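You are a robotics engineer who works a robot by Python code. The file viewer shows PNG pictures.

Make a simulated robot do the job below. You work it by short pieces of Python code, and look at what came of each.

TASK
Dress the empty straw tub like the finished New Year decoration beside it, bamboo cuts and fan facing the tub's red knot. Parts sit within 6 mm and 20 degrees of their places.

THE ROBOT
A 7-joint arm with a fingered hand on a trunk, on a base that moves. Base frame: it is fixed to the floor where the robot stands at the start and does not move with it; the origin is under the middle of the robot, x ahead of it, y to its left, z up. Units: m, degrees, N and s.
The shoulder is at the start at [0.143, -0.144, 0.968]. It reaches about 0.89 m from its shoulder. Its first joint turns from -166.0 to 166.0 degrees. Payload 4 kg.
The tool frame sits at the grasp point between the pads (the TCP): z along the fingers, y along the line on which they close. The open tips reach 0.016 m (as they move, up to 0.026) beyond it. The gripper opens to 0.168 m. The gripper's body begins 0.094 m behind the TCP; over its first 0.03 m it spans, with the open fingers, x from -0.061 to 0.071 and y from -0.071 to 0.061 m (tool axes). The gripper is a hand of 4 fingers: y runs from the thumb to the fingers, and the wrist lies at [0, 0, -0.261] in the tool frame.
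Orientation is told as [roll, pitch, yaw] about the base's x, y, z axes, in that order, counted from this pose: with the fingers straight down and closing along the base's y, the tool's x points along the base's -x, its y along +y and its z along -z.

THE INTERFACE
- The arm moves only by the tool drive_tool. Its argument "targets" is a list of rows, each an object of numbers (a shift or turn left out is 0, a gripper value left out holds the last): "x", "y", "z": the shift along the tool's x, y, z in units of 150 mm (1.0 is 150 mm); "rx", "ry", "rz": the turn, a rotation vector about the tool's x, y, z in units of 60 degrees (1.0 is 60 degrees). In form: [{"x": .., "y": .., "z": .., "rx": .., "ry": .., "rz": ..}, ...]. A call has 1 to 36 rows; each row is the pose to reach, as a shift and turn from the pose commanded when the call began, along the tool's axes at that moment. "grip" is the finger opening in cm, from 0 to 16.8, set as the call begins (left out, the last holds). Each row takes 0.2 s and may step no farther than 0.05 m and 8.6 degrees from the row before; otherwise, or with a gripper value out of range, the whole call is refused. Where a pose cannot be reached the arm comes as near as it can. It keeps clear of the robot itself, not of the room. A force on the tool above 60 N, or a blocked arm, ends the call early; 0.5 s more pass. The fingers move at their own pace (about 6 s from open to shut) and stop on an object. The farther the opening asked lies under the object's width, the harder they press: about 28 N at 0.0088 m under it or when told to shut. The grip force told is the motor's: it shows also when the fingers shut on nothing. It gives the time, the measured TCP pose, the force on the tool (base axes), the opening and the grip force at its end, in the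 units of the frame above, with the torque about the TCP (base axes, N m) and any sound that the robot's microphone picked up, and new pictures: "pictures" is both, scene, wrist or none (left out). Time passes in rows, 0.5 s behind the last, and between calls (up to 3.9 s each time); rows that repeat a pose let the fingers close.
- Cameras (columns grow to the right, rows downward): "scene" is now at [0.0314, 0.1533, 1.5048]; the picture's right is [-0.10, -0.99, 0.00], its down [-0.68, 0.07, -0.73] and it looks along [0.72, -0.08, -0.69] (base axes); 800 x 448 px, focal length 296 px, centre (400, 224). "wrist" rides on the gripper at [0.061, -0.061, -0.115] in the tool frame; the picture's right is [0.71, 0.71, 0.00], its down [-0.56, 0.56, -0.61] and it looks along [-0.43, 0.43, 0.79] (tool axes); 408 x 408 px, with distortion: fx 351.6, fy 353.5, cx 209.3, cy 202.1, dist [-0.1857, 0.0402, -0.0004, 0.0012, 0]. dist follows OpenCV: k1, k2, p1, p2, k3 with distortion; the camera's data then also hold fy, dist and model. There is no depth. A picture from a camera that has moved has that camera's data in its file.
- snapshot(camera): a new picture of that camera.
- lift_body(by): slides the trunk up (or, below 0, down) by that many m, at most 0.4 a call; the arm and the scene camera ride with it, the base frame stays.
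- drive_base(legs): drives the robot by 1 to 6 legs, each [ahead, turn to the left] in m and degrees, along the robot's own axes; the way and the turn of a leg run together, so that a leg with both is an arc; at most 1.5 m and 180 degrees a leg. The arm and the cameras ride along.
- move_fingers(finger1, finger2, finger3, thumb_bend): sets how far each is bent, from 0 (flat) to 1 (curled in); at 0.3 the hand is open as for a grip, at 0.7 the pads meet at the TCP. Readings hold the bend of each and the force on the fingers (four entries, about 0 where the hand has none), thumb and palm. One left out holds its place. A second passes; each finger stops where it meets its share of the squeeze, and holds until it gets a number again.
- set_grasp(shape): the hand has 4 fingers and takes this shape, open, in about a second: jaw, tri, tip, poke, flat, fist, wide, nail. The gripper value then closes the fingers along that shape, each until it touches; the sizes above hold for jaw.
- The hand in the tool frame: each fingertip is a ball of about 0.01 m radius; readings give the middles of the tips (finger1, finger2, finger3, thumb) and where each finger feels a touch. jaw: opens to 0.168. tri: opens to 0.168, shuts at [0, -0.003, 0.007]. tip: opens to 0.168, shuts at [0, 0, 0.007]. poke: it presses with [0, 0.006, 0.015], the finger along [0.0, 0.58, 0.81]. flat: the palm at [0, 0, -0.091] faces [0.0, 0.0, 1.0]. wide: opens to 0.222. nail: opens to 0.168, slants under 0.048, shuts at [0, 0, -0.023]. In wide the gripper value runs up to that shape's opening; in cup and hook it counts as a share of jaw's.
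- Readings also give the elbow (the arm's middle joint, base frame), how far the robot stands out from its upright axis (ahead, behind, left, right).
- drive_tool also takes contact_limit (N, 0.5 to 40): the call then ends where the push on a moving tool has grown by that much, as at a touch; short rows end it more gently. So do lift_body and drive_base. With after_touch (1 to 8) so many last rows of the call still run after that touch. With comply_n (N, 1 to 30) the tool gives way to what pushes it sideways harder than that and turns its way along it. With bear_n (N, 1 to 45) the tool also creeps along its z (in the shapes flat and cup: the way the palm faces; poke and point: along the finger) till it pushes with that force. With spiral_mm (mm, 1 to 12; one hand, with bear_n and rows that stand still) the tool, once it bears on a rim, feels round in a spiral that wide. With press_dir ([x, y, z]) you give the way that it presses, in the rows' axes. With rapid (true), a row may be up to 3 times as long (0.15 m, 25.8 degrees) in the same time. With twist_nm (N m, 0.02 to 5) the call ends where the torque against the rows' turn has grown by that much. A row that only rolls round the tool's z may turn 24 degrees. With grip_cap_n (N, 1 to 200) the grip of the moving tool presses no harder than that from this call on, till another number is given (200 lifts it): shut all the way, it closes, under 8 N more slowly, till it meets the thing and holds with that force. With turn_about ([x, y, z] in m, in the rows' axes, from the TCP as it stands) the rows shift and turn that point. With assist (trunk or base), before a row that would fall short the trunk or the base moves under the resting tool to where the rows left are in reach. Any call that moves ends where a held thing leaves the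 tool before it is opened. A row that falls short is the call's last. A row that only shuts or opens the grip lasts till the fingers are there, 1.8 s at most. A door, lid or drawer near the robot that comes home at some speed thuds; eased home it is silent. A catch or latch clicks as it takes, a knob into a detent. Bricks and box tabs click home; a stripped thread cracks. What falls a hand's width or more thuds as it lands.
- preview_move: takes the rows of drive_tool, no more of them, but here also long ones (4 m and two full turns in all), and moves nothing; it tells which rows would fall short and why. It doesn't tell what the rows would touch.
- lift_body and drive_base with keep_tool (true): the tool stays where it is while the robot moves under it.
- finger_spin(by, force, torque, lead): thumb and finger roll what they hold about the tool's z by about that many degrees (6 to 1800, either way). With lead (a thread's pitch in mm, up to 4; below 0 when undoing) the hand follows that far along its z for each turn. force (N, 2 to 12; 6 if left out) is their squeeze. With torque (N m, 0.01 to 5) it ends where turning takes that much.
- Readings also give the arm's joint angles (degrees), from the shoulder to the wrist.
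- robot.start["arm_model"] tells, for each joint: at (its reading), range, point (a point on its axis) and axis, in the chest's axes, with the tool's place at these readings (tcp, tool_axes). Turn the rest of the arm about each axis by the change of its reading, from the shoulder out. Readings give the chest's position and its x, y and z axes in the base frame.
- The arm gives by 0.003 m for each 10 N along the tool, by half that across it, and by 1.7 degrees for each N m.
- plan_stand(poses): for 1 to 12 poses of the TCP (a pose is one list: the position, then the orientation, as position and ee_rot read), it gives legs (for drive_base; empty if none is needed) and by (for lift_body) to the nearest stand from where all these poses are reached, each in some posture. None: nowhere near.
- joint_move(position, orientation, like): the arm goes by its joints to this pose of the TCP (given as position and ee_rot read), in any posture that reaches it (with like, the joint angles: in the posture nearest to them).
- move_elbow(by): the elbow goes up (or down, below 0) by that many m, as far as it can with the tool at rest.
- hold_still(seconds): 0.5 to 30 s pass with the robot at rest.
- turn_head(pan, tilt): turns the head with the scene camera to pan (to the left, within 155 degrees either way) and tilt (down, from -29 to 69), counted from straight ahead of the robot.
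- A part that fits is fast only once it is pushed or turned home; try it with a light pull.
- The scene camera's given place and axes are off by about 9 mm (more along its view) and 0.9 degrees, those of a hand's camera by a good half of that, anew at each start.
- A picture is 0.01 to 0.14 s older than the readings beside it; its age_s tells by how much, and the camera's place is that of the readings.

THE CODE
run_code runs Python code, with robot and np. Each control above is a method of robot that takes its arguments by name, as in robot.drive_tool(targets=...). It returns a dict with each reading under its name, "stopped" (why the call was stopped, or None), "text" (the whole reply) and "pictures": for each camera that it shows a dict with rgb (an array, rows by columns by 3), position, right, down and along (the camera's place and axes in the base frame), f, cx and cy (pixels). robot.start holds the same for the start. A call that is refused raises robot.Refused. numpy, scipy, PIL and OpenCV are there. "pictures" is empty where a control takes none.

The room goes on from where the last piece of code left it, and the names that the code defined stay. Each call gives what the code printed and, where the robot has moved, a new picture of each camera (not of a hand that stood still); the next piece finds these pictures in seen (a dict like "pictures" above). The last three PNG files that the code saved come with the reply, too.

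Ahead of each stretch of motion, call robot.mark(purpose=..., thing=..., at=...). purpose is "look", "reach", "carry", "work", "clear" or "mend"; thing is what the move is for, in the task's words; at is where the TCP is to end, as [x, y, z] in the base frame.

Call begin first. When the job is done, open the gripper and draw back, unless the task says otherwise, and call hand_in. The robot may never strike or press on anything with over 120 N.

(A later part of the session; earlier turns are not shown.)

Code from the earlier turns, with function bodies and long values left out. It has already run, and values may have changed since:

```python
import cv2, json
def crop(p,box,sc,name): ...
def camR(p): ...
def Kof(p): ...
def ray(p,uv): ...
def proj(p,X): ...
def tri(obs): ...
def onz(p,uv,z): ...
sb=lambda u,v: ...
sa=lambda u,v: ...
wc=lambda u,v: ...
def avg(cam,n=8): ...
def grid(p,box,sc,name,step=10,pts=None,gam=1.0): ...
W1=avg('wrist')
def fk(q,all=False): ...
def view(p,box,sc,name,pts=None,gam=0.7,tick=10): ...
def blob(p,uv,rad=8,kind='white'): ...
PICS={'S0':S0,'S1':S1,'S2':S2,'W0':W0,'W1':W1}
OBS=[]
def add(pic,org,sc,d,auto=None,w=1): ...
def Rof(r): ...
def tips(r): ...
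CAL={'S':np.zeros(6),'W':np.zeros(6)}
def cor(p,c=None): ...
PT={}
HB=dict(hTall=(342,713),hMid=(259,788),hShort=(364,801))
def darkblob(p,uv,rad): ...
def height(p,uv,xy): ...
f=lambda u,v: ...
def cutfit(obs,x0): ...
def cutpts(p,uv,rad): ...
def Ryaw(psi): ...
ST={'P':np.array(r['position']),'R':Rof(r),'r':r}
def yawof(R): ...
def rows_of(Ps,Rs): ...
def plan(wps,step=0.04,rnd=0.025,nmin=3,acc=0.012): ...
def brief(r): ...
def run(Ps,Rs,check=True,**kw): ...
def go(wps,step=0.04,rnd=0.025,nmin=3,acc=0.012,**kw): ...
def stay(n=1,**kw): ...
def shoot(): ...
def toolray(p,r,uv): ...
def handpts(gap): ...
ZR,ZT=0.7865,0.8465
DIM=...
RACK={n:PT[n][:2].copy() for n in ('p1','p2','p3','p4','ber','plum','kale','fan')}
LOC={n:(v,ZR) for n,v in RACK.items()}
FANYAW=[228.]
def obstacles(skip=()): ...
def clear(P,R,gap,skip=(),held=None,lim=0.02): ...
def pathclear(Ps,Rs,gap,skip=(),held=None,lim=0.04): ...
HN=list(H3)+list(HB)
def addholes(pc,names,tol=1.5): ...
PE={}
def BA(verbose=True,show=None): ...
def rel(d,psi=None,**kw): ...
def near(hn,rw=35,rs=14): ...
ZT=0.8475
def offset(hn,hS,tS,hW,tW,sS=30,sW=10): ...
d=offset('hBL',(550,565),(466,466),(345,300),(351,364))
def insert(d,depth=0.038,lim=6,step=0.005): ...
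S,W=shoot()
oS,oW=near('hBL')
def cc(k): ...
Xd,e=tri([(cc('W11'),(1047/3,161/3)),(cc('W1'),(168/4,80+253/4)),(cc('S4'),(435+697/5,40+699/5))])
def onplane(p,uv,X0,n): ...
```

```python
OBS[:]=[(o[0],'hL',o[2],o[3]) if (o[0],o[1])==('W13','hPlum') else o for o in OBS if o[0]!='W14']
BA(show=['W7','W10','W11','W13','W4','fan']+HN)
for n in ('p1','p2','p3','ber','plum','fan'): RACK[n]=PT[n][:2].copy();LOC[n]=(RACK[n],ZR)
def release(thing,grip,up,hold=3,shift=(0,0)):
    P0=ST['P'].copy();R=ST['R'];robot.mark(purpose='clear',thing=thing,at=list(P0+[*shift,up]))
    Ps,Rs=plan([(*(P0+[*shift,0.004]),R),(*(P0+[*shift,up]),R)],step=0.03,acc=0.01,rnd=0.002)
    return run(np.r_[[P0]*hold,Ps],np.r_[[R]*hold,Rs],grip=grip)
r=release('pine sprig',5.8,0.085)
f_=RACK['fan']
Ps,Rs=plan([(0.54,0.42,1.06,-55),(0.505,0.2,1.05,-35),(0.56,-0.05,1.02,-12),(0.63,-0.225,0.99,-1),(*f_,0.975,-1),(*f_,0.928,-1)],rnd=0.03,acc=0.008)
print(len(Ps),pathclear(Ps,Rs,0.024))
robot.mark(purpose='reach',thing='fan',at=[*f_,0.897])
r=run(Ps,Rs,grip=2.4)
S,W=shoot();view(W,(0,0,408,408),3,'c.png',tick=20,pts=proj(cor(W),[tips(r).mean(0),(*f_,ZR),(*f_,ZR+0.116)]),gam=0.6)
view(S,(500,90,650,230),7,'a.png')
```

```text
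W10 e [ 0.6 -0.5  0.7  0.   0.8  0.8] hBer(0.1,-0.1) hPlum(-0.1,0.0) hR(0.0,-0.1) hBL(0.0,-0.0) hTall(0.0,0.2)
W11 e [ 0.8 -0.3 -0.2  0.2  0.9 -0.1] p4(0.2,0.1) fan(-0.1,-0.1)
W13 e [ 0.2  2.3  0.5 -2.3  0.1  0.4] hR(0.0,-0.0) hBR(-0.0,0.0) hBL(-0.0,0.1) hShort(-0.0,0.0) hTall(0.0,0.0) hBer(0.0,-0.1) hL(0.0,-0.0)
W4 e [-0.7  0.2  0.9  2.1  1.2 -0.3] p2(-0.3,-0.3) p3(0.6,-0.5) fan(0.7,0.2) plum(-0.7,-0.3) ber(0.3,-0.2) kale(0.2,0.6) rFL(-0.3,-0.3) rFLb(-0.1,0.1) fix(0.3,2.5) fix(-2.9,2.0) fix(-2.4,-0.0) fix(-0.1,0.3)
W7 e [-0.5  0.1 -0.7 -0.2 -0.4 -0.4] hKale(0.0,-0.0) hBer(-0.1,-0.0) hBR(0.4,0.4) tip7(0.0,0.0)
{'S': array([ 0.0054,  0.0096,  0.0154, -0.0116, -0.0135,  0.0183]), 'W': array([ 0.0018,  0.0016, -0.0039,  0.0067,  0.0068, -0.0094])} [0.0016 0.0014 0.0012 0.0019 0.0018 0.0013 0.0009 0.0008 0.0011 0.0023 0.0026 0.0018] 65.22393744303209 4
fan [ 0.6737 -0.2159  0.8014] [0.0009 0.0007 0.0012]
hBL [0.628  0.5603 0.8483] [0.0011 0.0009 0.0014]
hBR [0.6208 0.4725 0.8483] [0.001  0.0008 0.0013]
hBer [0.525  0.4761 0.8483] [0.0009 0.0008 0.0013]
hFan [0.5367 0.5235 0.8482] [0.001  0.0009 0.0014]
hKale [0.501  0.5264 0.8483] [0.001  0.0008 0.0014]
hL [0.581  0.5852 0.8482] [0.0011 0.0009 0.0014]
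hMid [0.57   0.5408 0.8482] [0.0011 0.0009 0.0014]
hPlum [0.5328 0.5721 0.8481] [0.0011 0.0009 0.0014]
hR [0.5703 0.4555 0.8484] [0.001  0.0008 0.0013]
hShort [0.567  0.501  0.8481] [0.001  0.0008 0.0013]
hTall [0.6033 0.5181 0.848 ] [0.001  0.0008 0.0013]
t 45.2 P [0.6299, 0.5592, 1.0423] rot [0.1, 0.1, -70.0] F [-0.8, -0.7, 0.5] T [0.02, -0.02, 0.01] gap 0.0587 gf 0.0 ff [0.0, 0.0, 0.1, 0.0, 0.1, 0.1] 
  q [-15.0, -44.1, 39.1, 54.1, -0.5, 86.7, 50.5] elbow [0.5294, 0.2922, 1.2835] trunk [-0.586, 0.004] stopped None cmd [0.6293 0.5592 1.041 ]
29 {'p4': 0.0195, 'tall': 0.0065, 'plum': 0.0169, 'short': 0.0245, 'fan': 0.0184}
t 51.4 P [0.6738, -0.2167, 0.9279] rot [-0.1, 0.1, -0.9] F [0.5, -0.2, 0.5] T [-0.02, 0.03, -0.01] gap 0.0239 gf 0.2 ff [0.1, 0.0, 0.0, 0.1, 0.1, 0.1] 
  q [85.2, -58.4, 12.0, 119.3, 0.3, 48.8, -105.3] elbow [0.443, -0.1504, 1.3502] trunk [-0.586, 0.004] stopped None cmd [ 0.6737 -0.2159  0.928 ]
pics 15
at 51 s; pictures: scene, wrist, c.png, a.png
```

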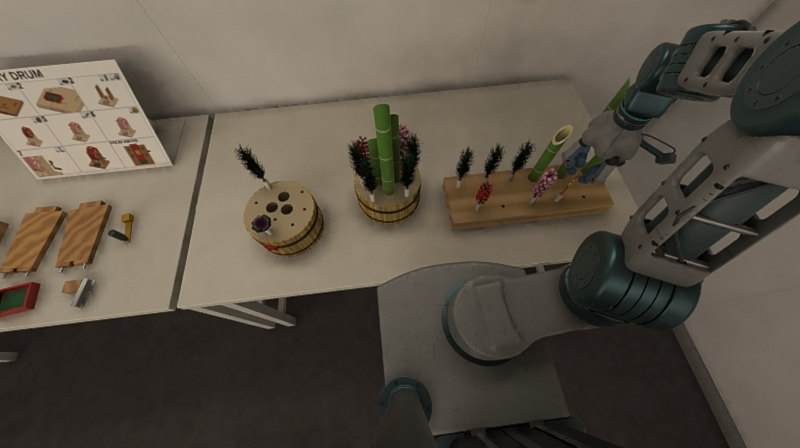

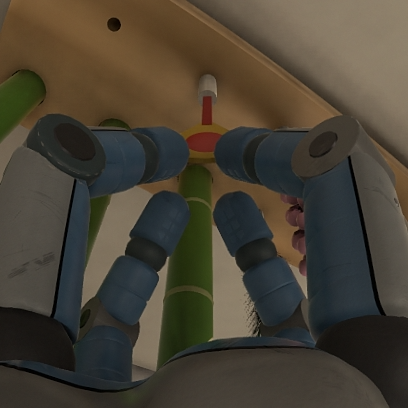

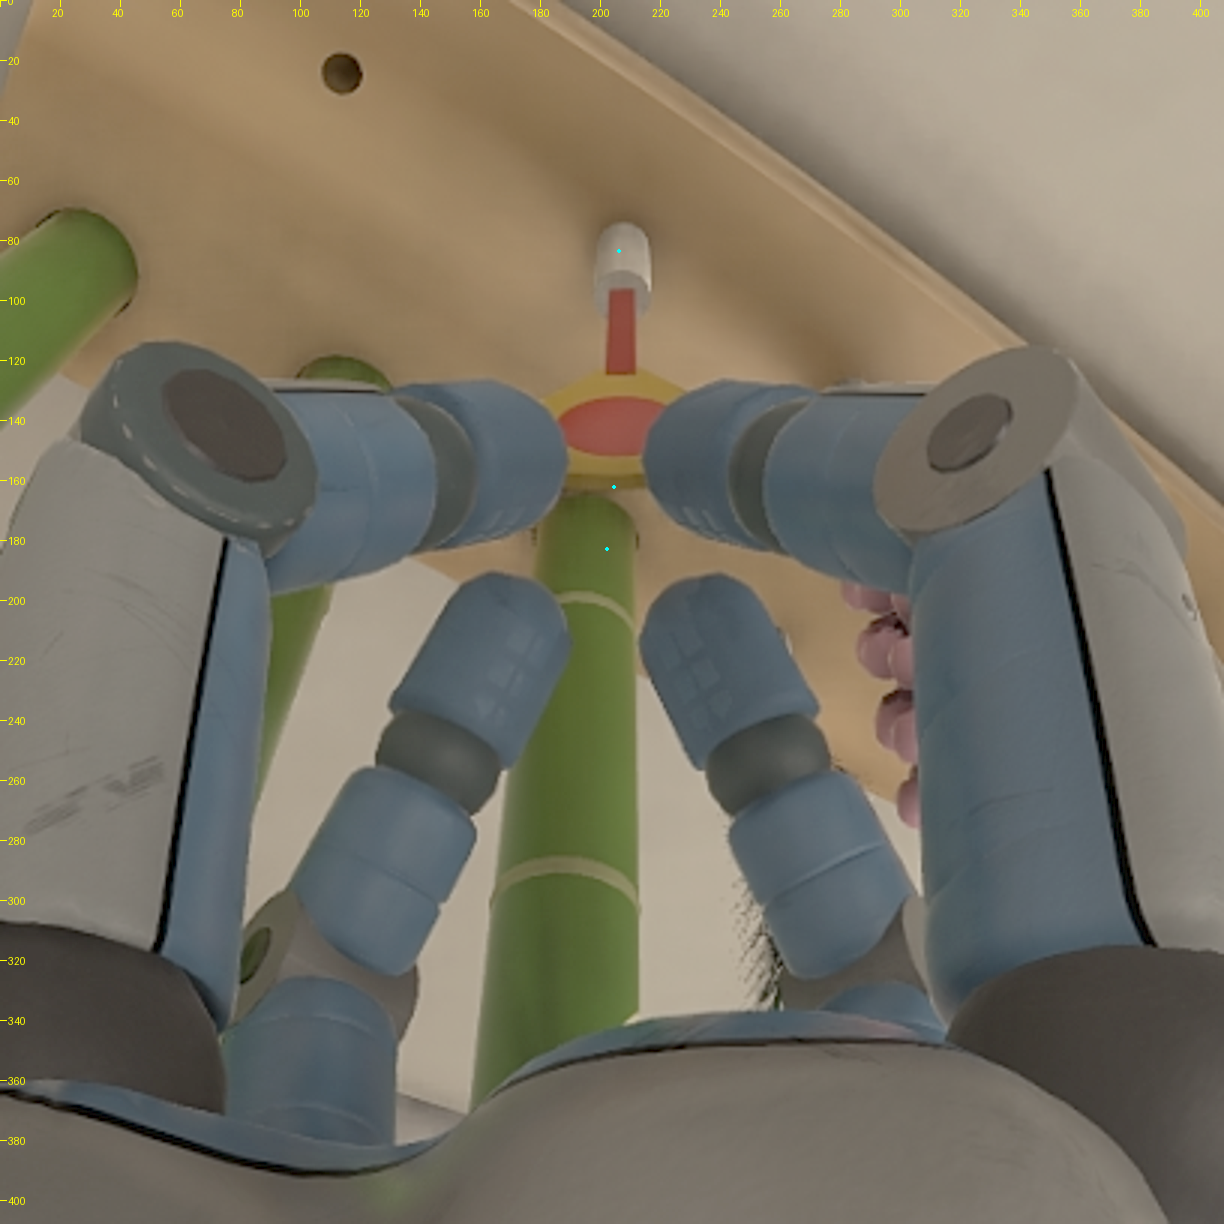

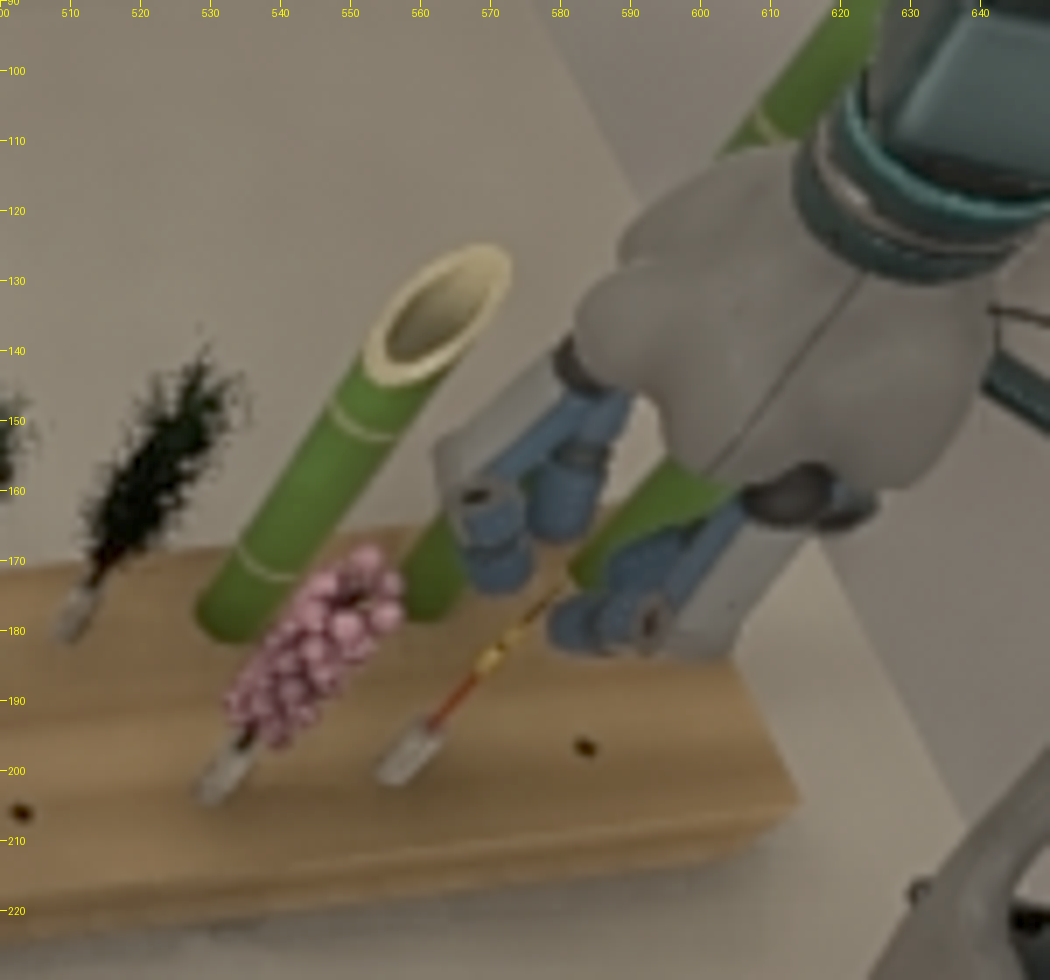

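```python
r=go([(0.6732,-0.2157,0.8965,0)],step=0.005,acc=0.004,contact_limit=4)
if not r['stopped']:
    r=stay(2,grip=0,grip_cap_n=8)
S,W=shoot();view(W,(60,40,350,330),4,'c.png',tick=20,pts=proj(cor(W),[tips(r).mean(0),(*f_,ZR)]),gam=0.6)
view(S,(520,130,620,220),9,'a.png');print(r['fingertips'])
```

```text
t 53.4 P [0.6736, -0.216, 0.8979] rot [-0.1, 0.3, 0.2] F [0.1, -0.1, 0.0] T [0.02, 0.02, -0.03] gap 0.0239 gf 0.1 ff [0.1, 0.0, 0.0, 0.0, 0.1, 0.0] 
  q [85.1, -58.4, 16.0, 121.3, 0.2, 42.8, -106.3] elbow [0.4635, -0.1551, 1.3459] trunk [-0.586, 0.004] stopped None cmd [ 0.6732 -0.2157  0.8965]
t 54.8 P [0.674, -0.2161, 0.898] rot [-0.1, 0.3, 0.1] F [-0.3, -0.3, 0.2] T [0.0, -0.01, 0.01] gap 0.0083 gf 8.3 ff [7.3, 8.0, 7.4, 0.1, 7.6, 0.0] 
  q [85.1, -58.3, 16.0, 121.2, 0.2, 42.8, -106.3] elbow [0.4635, -0.1551, 1.3459] trunk [-0.586, 0.004] stopped None cmd [ 0.6732 -0.2157  0.8965]
  > mean force: [-0.03, 0.02, 0.29]
  > touch: [[0.0073, 0.0033, 0.0057], [0.0036, 0.0062, 0.007], [-0.0074, -0.0045, 0.0057], [-0.004, -0.007, 0.0064]]
pics 16
[[0.0119, 0.0009, 0.0064], [0.0001, 0.0124, 0.0068], [-0.0115, -0.0002, 0.0058], [0.0001, -0.0114, 0.0064]]
at 55 s; pictures: scene, wrist, c.png, a.png
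```

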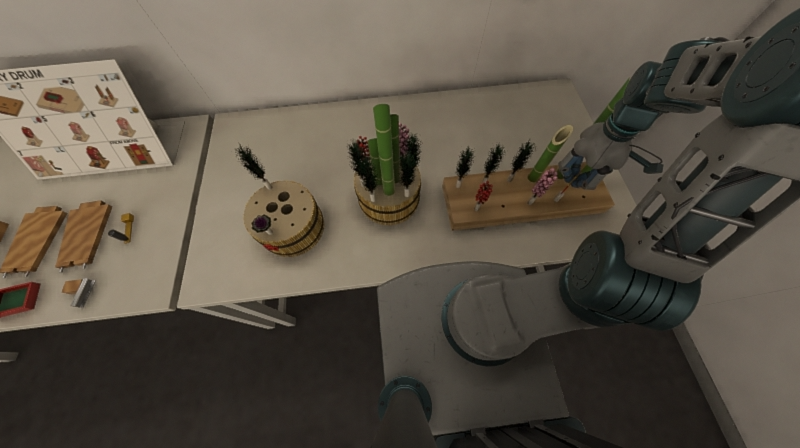

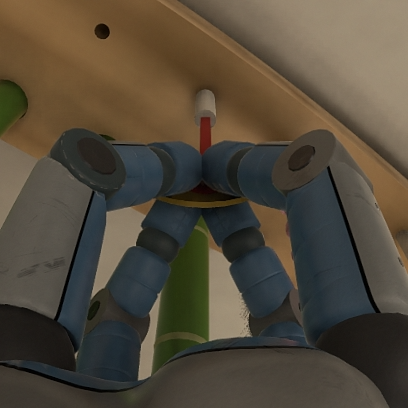

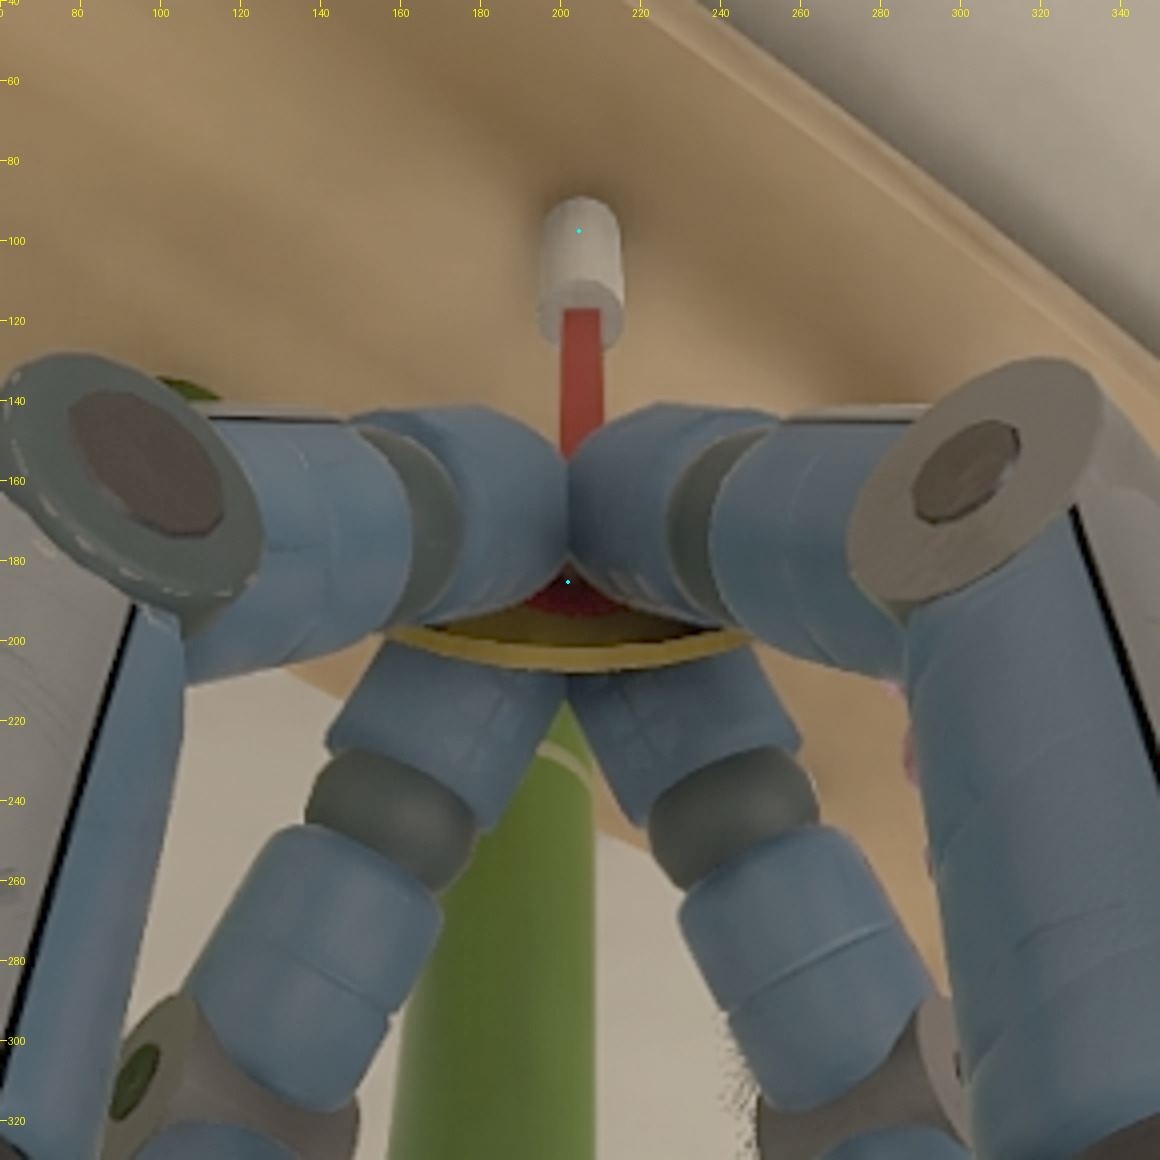

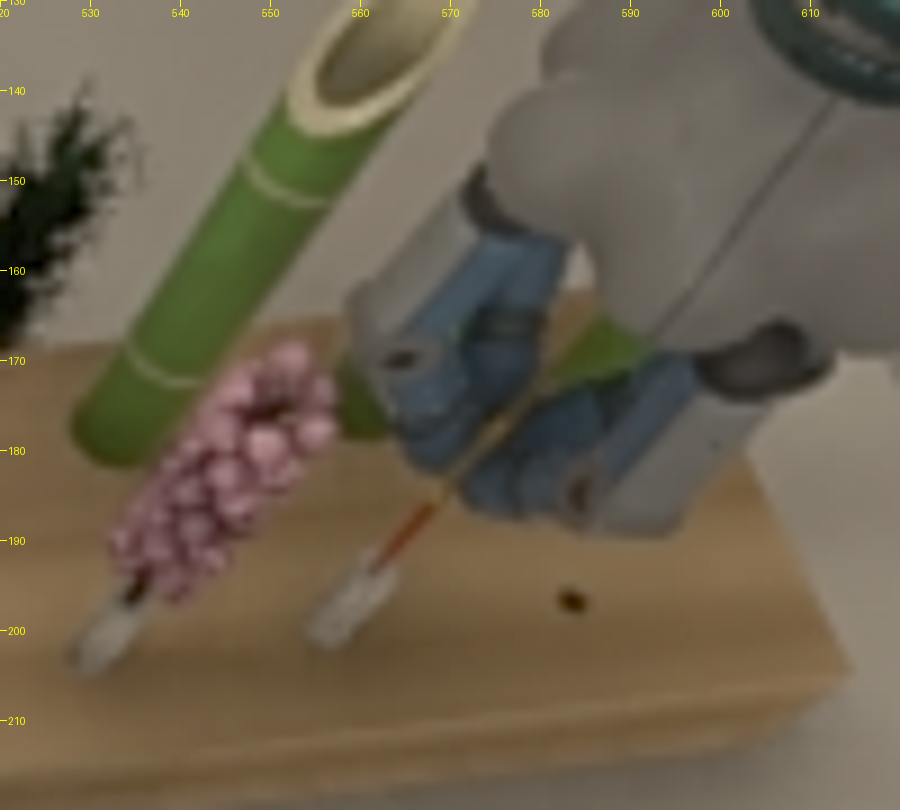

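```python
ZT=0.848
h=PT['hFan'];P0=ST['P'].copy()
Ps,Rs=plan([(P0[0],P0[1],0.975,0),(0.595,-0.21,1.03,-5),(0.55,-0.05,1.08,-15),(0.505,0.2,1.085,-32),(0.54,0.42,1.085,-49.6),(h[0],h[1],1.07,-49.6),(h[0],h[1],1.014,-49.6)],rnd=0.04,acc=0.008)
print(len(Ps),pathclear(Ps,Rs,0.008,['fan'],held=(0.15,0.007)))
robot.mark(purpose='carry',thing='fan',at=[h[0],h[1],0.958])
r=run(Ps,Rs)
S,W=shoot()
oS,oW=near('hFan')
```

```text
30 {'plum': 0.0012, 'short': 0.0252, 'tall': 0.0122, 'kale': 0.005}
t 61.3 P [0.5372, 0.5253, 1.015] rot [0.1, -0.1, -49.7] F [0.6, 0.5, -1.5] T [-0.02, -0.03, -0.01] gap 0.0082 gf 7.5 ff [8.4, 8.5, 7.0, 0.1, 7.3, 0.0] 
  q [4.2, -76.6, 36.5, 63.9, 0.5, 79.5, 42.4] elbow [0.5002, 0.2386, 1.2889] trunk [-0.586, 0.004] stopped None cmd [0.5367 0.5235 1.014 ]
  > touch: [[0.007, 0.0039, 0.0054], [0.0047, 0.007, 0.0062], [-0.0074, -0.0039, 0.0059], [-0.0037, -0.0065, 0.0062]]
pics 17
origins S [257 201] x30  W [170  37] x10
at 61 s; pictures: scene, wrist, b.png, a.png
```

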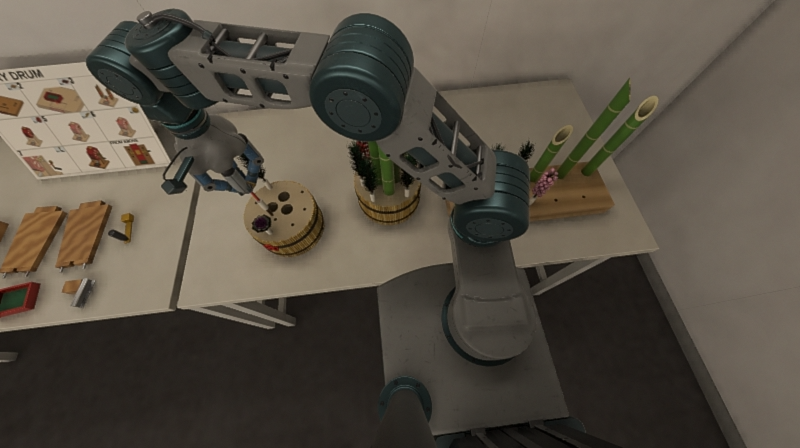

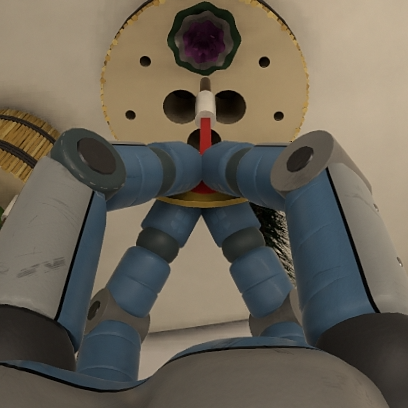

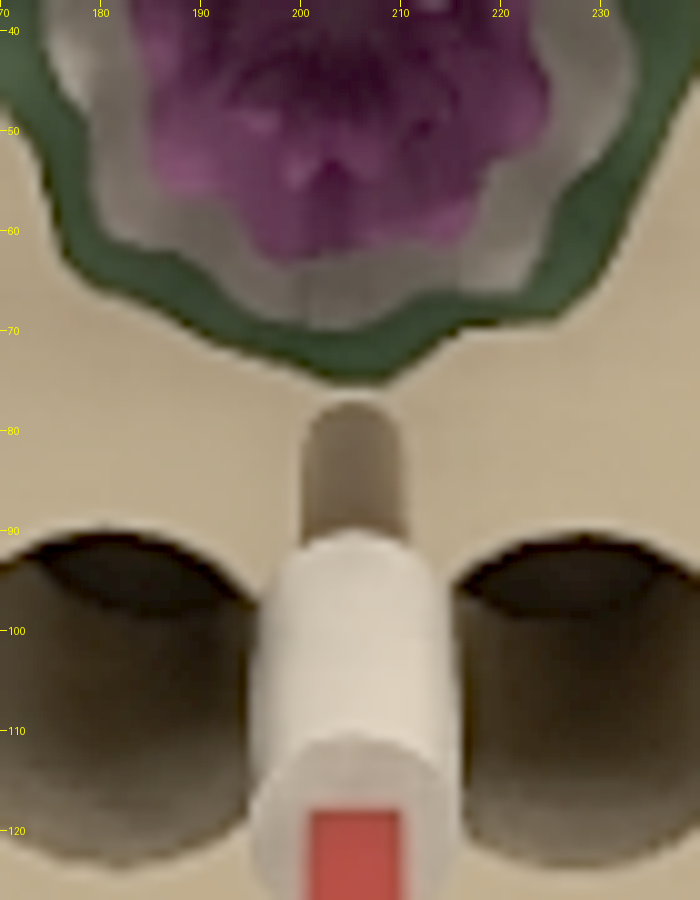

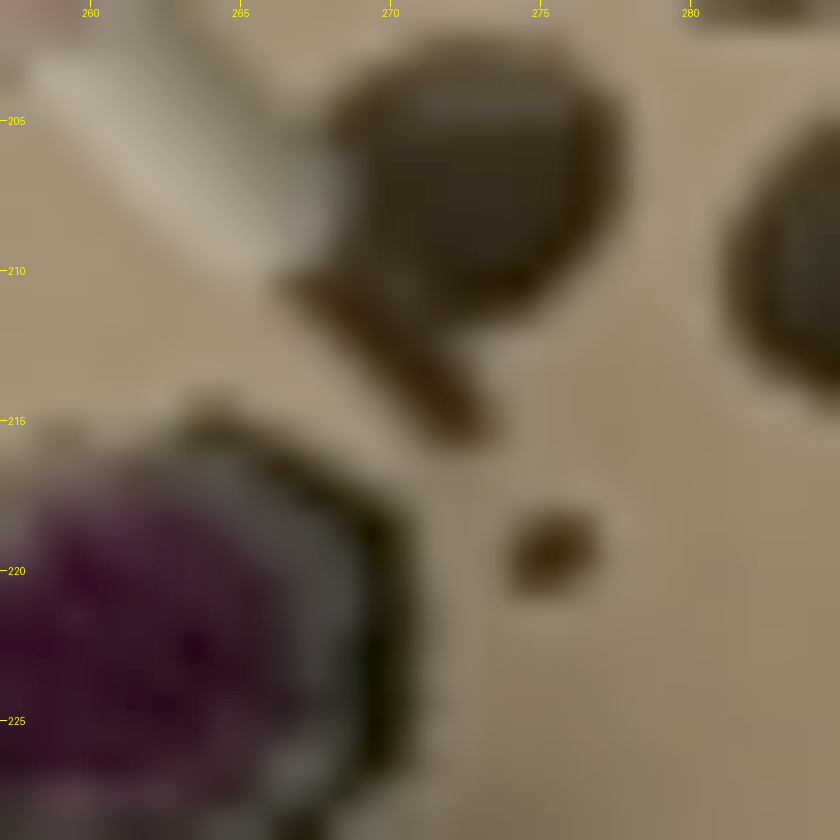

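```python
def whole(p,n,rad=13):
    g=proj(cor(p),PT[n])[0];x0=int(g[0])-rad;y0=int(g[1])-rad
    if x0<0 or y0<0 or x0+2*rad>=408: return None
    sub=cv2.resize(p['rgb'][y0:y0+2*rad+1,x0:x0+2*rad+1].astype(float),None,fx=6,fy=6,interpolation=cv2.INTER_CUBIC).mean(2)
    m=(sub<0.72*np.percentile(sub,70)).astype(np.uint8)
    for c in cv2.findContours(m,cv2.RETR_EXTERNAL,cv2.CHAIN_APPROX_NONE)[0]:
        c=c[:,0]
        if len(c)<80 or c.min()==0 or c.max()==m.shape[0]-1: continue
        e=cv2.fitEllipse(c.astype(np.float32))
        if min(e[1])/max(e[1])>0.7: q=(np.array(e[0])+.5)/6+[x0,y0];return q,q-g
def wres(names):
    o=[(n,whole(W,n,30 if n in HB else 13)) for n in names];o=[(n,x) for n,x in o if x is not None]
    print([(n,np.round(x[1],1)) for n,x in o]);return np.mean([x[1] for n,x in o],0)
e=wres(['hBer','hPlum','hR','hL'])
hW=(proj(cor(W),PT['hFan'])[0]+e-oW)*10;print(hW)
d=offset('hFan',(553,552),(455,412),hW,(353,448))
```

```text
[('hBer', array([-0.8, -1.8])), ('hPlum', array([-0.4, -2. ])), ('hR', array([-0.8, -1.3])), ('hL', array([-0.2, -1.6]))]
[347.7685 335.8336]
tip-hole [0.0026 0.0004 0.0207] [0.0, 0.0] tip-tcp [ 0.0026  0.0004 -0.145 ] hole by wrist - PT [-0.0014 -0.0004 -0.0002]
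at 61 s; pictures: none, as the robot has not moved
```

```python
r=insert(np.array([0.0028,0.0004,0.0195]),depth=0.0375)
S,W=shoot();oS,oW=near('hFan')
```

```text
t 64.5 P [0.5331, 0.5236, 0.9579] rot [0.2, -0.1, -49.7] F [0.0, -0.1, 2.8] T [0.0, 0.0, 0.0] gap 0.0085 gf 7.5 ff [7.9, 8.7, 7.3, 0.0, 7.6, 0.0] 
  q [6.7, -79.7, 40.2, 69.1, 0.3, 70.5, 43.1] elbow [0.503, 0.2424, 1.2793] trunk [-0.586, 0.004] stopped None cmd [0.5339 0.5231 0.957 ]
  > touch: [[0.007, 0.0034, 0.0054], [0.0037, 0.007, 0.0062], [-0.0072, -0.0036, 0.0059], [-0.0035, -0.0074, 0.0062]]
pics 18
origins S [257 201] x30  W [169  68] x10
at 64 s; pictures: scene, wrist, b.png, a.png
```

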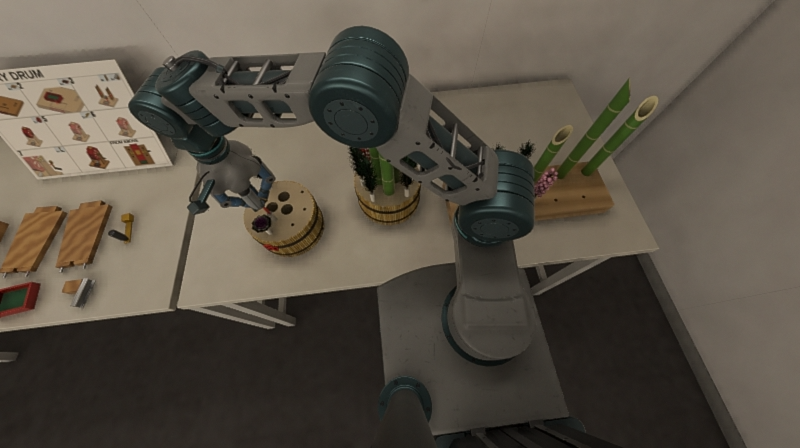

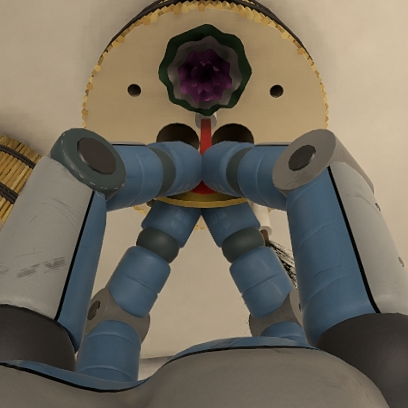

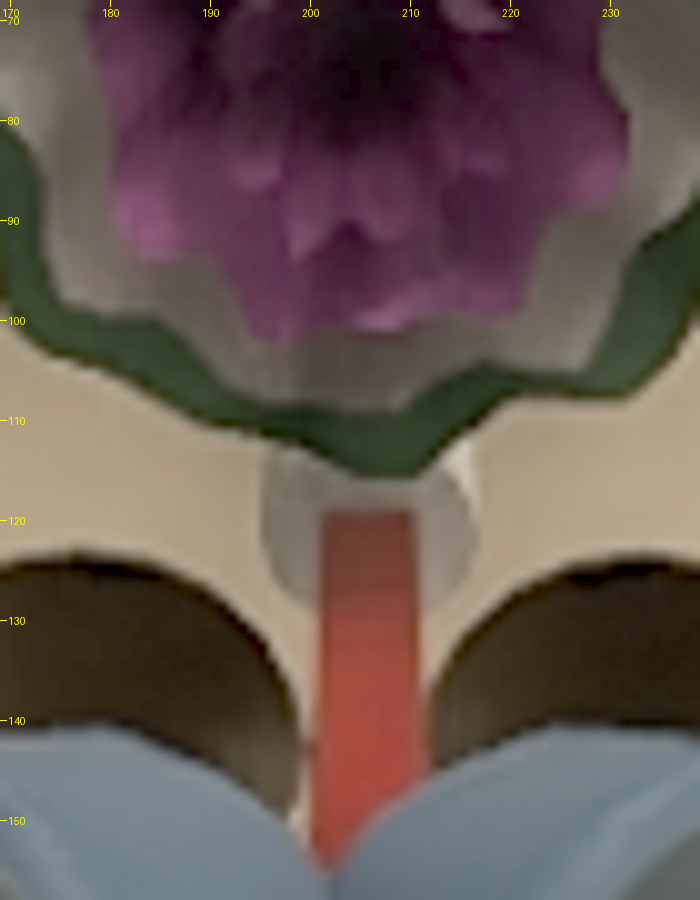

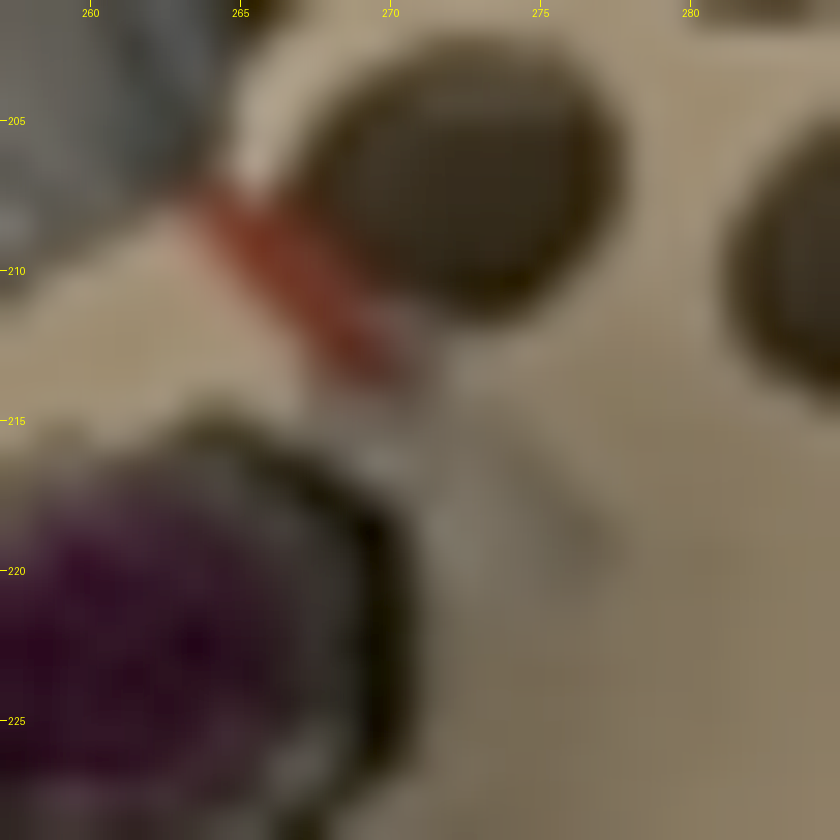

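```python
r=release('fan',5.8,0.06,hold=2)
LOC['fan']=(PT['hFan'][:2],ZT);FANYAW[0]=175.4
S,W=shoot();view(W,(0,0,408,408),3,'a.png',tick=20)
def fetch(n,psi,z,thing,grip=None,zover=1.0,gap=0.058):
    q=RACK[n];y0=yawof(ST['R'])
    Ps,Rs=plan([(0.52,0.42,1.05,y0+(psi-y0)*0.15),(0.505,0.19,1.05,y0+(psi-y0)*0.5),(0.575,max(q[1],-0.0)+0.015,1.03,y0+(psi-y0)*0.85),(*q,zover,psi),(*q,z,psi)],rnd=0.035,acc=0.008)
    c=pathclear(Ps,Rs,gap);print(len(Ps),c);assert min(c.values())>0
    robot.mark(purpose='reach',thing=thing,at=[*q,z])
    return run(Ps,Rs,**({'grip':grip} if grip else {}))
r=fetch('p1',-33,0.9155,'pine sprig')
S,W=shoot();view(W,(60,40,350,330),4,'c.png',tick=20,pts=proj(cor(W),[tips(r).mean(0),(*RACK['p1'],ZR)]),gam=0.5)
```

```text
t 67.1 P [0.5342, 0.5233, 1.0171] rot [0.2, 0.0, -49.7] F [-0.1, 0.7, 0.6] T [-0.01, -0.01, 0.0] gap 0.0586 gf 0.0 ff [0.1, 0.0, 0.0, 0.0, 0.0, 0.0] 
  q [3.1, -75.7, 35.3, 65.4, 0.3, 79.2, 42.8] elbow [0.4991, 0.2332, 1.2946] trunk [-0.586, 0.004] stopped None cmd [0.5339 0.5231 1.017 ]
pics 19
23 {'p4': 0.0376, 'p1': 0.005, 'p2': 0.0197, 'ber': 0.0239}
t 72.1 P [0.702, 0.0547, 0.9158] rot [-0.1, 0.1, -32.9] F [-0.4, 0.2, -0.3] T [0.02, 0.0, -0.01] gap 0.0585 gf 0.0 ff [0.1, 0.1, 0.1, 0.0, 0.0, 0.0] 
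  q [58.1, -74.9, 10.1, 124.7, 0.1, 45.3, -29.5] elbow [0.5007, -0.0458, 1.3521] trunk [-0.586, 0.004] stopped None cmd [0.7006 0.0551 0.9155]
pics 20
at 72 s; pictures: scene, wrist, a.png, c.png
```

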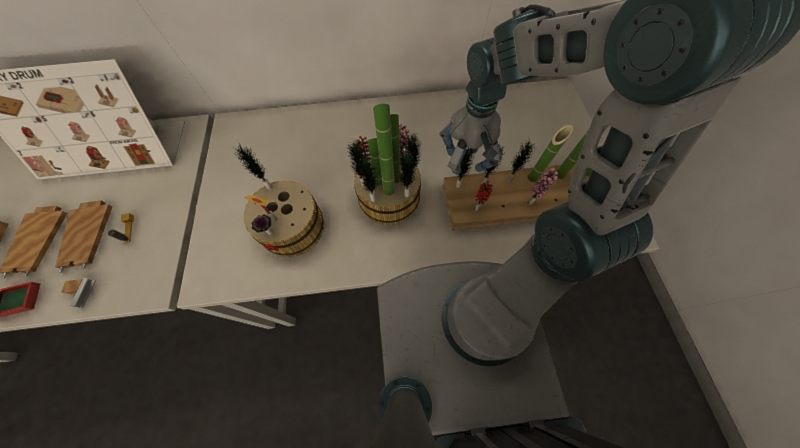

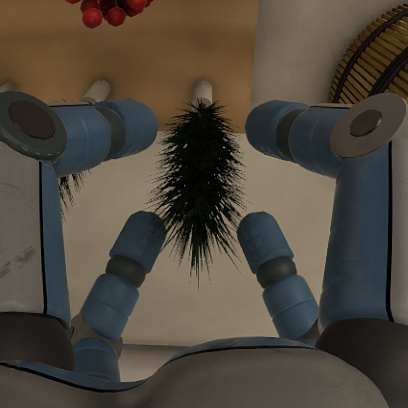

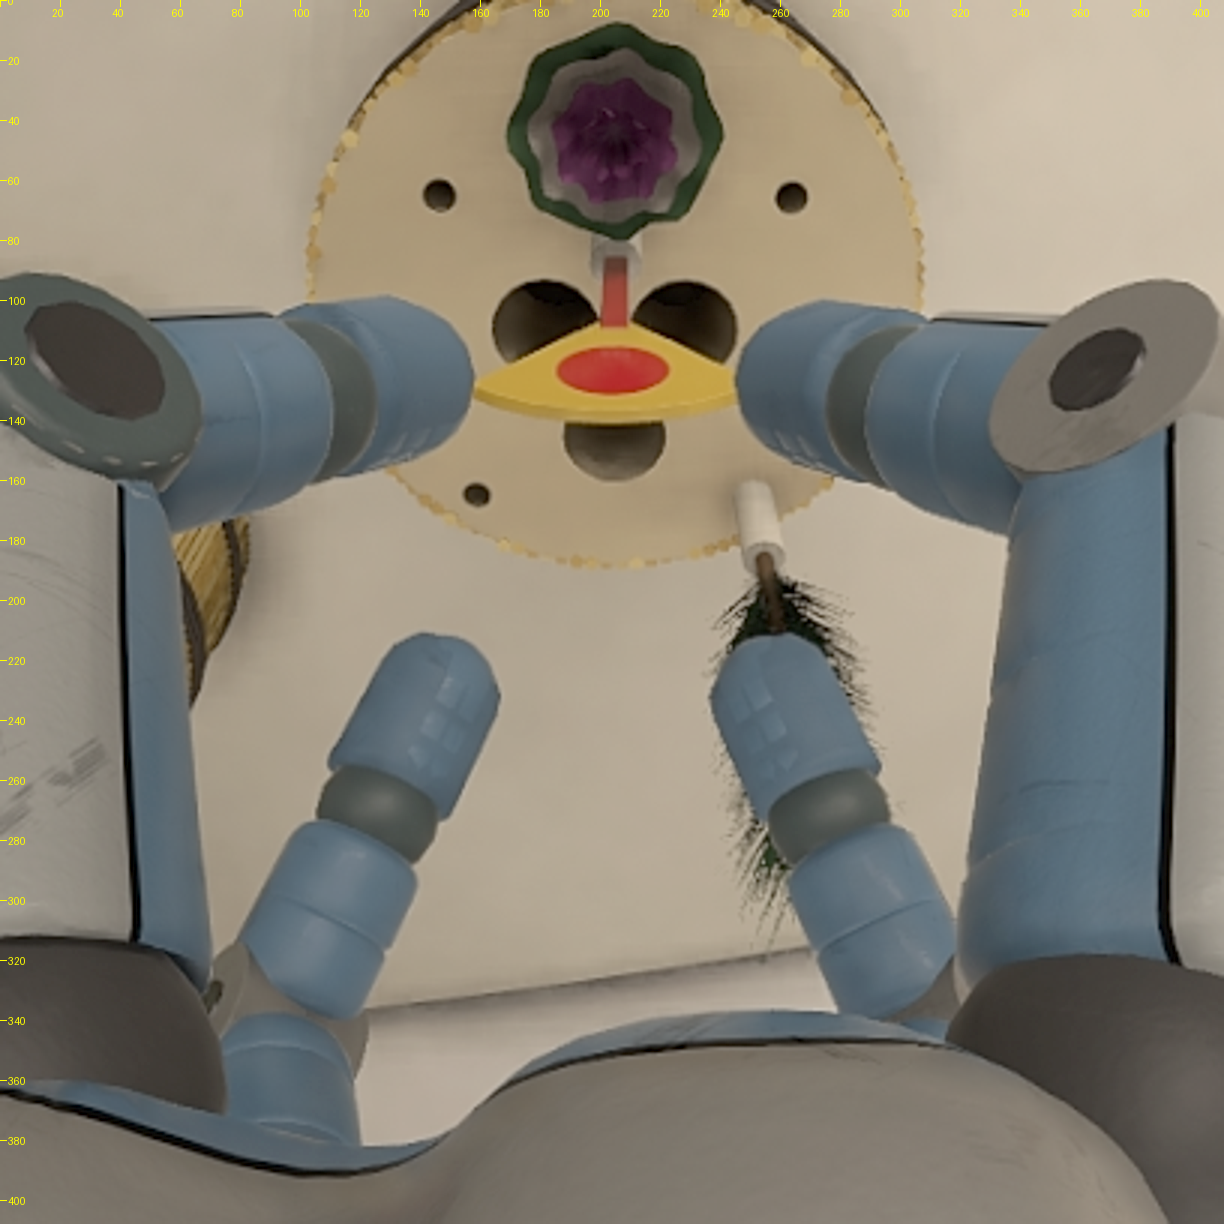

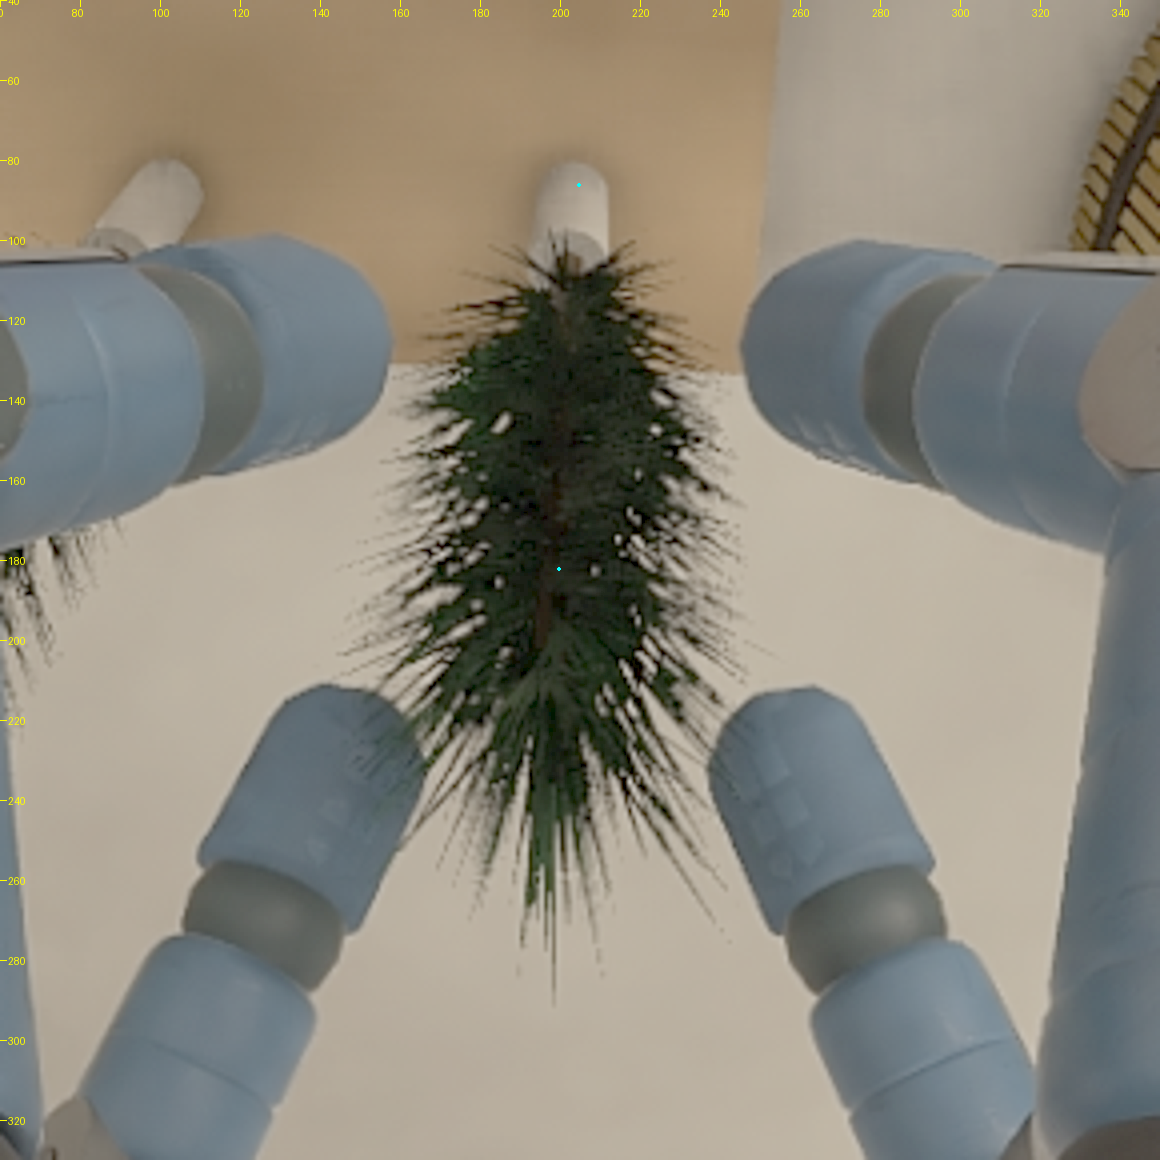

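```python
def close(dx=0,dy=0,cap=8):
    global S,W,r
    r=go([(*(ST['P']+[dx,dy,0]),ST['R'])],nmin=2,grip=0,grip_cap_n=cap)
    S,W=shoot();view(W,(60,40,350,330),3,'c.png',tick=20,pts=proj(cor(W),[tips(r).mean(0)]),gam=0.5);print(r['fingertips'])
close(0.0008,-0.001)
```

```text
t 74.1 P [0.7018, 0.0542, 0.9159] rot [-0.1, 0.1, -32.9] F [0.5, 0.8, 1.1] T [0.0, 0.03, -0.03] gap 0.0392 gf 5.0 ff [4.3, 6.0, 5.0, 0.0, 6.4, 0.0] 
  q [58.3, -74.9, 10.1, 124.7, 0.1, 45.2, -29.6] elbow [0.4983, -0.0504, 1.3539] trunk [-0.586, 0.004] stopped None cmd [0.7014 0.0541 0.9155]
  > touch: [[0.0217, 0.0003, 0.0058], [-0.0005, 0.0229, 0.0071], [-0.0215, 0.0, 0.007], [-0.0006, -0.0213, 0.0074]]
pics 21
[[0.0307, 0.0001, 0.0056], [-0.0003, 0.0303, 0.0068], [-0.029, -0.0001, 0.0065], [-0.0003, -0.0288, 0.0071]]
at 74 s; pictures: scene, wrist, c.png
```

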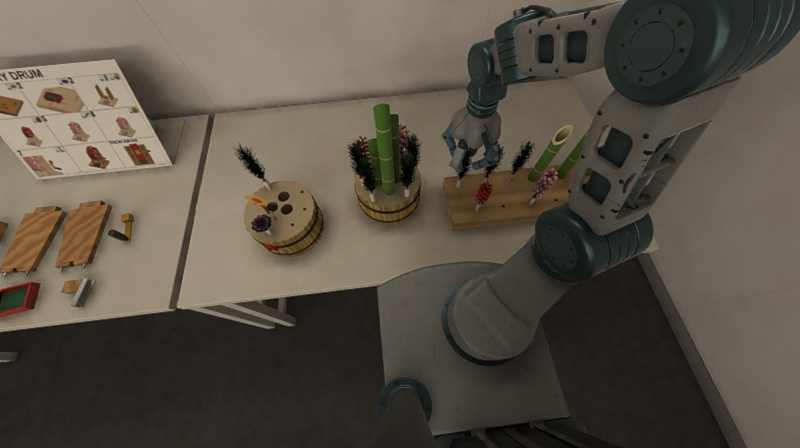

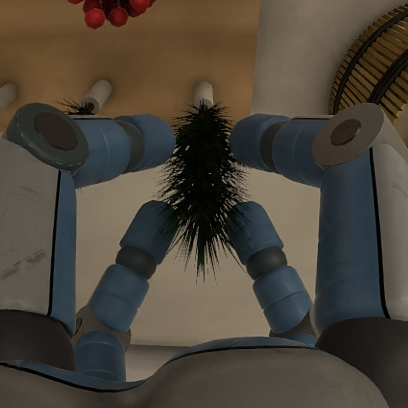

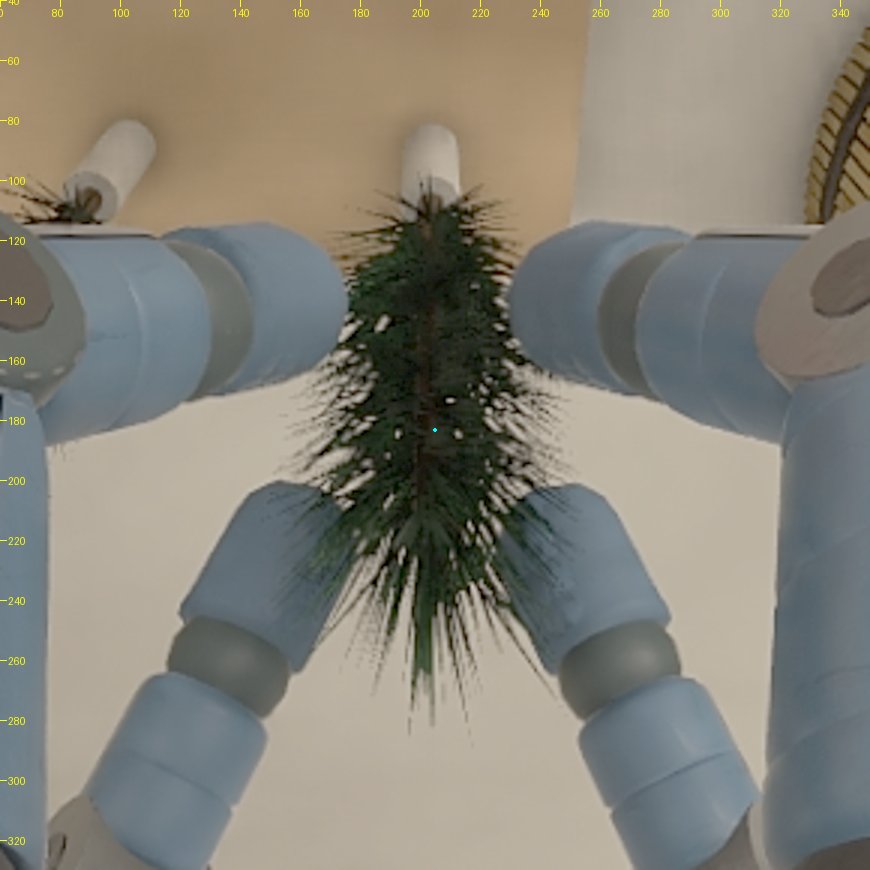

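```python
def carry(n,hn,mids,psi,thing,held,lift=0.075,gap=0.042,rad=0.008,hov=0.018):
    global S,W,r,oS,oW
    h=PT[hn];P0=ST['P'].copy();y0=yawof(ST['R']);k=len(mids)
    wp=[(P0[0],P0[1],P0[2]+lift,ST['R'])]+[(*m,y0+(psi-y0)*(i+1)/k) for i,m in enumerate(mids)]+[(h[0],h[1],mids[-1][2],psi),(h[0],h[1],ZT+held+hov,psi)]
    Ps,Rs=plan(wp,rnd=0.035,acc=0.008)
    c=pathclear(Ps,Rs,gap,[n],held=(held,rad));c2=pathclear(Ps,Rs,gap,[n],held=(held-0.075,DIM[n][1]));print(len(Ps),c,c2);assert min(list(c.values())+list(c2.values())+[1])>-0.0025
    robot.mark(purpose='carry',thing=thing,at=[h[0],h[1],ZT+held-0.037])
    r=run(Ps,Rs);S,W=shoot();oS,oW=near(hn)
carry('p1','hL',[(0.58,0.09,1.07),(0.505,0.21,1.10),(0.57,0.42,1.125)],-73,'pine sprig',0.166)
```

```text
27 {'p2': 0.0198, 'ber': 0.0301, 'model': 0.0369, 'fan': 0.0306, 'p4': 0.0177} {'p2': 0.0198, 'ber': 0.0301, 'model': 0.0369, 'p4': 0.0069, 'fan': 0.0296}
t 80.0 P [0.5811, 0.5863, 1.0322] rot [-0.1, -0.3, -73.1] F [-1.0, 0.2, 0.1] T [0.0, -0.03, 0.01] gap 0.0408 gf 7.7 ff [5.4, 7.6, 5.5, 0.0, 7.4, 0.0] 
  q [-20.0, -44.4, 39.5, 55.4, 0.6, 85.3, 57.8] elbow [0.5077, 0.3119, 1.2804] trunk [-0.586, 0.004] stopped None cmd [0.581  0.5852 1.032 ]
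  > touch: [[0.0215, 0.0007, 0.0063], [0.0003, 0.0231, 0.0068], [-0.0225, 0.0001, 0.0068], [-0.0001, -0.0223, 0.006]]
pics 22
origins S [238 184] x30  W [171  32] x10
at 80 s; pictures: scene, wrist, b.png, a.png
```

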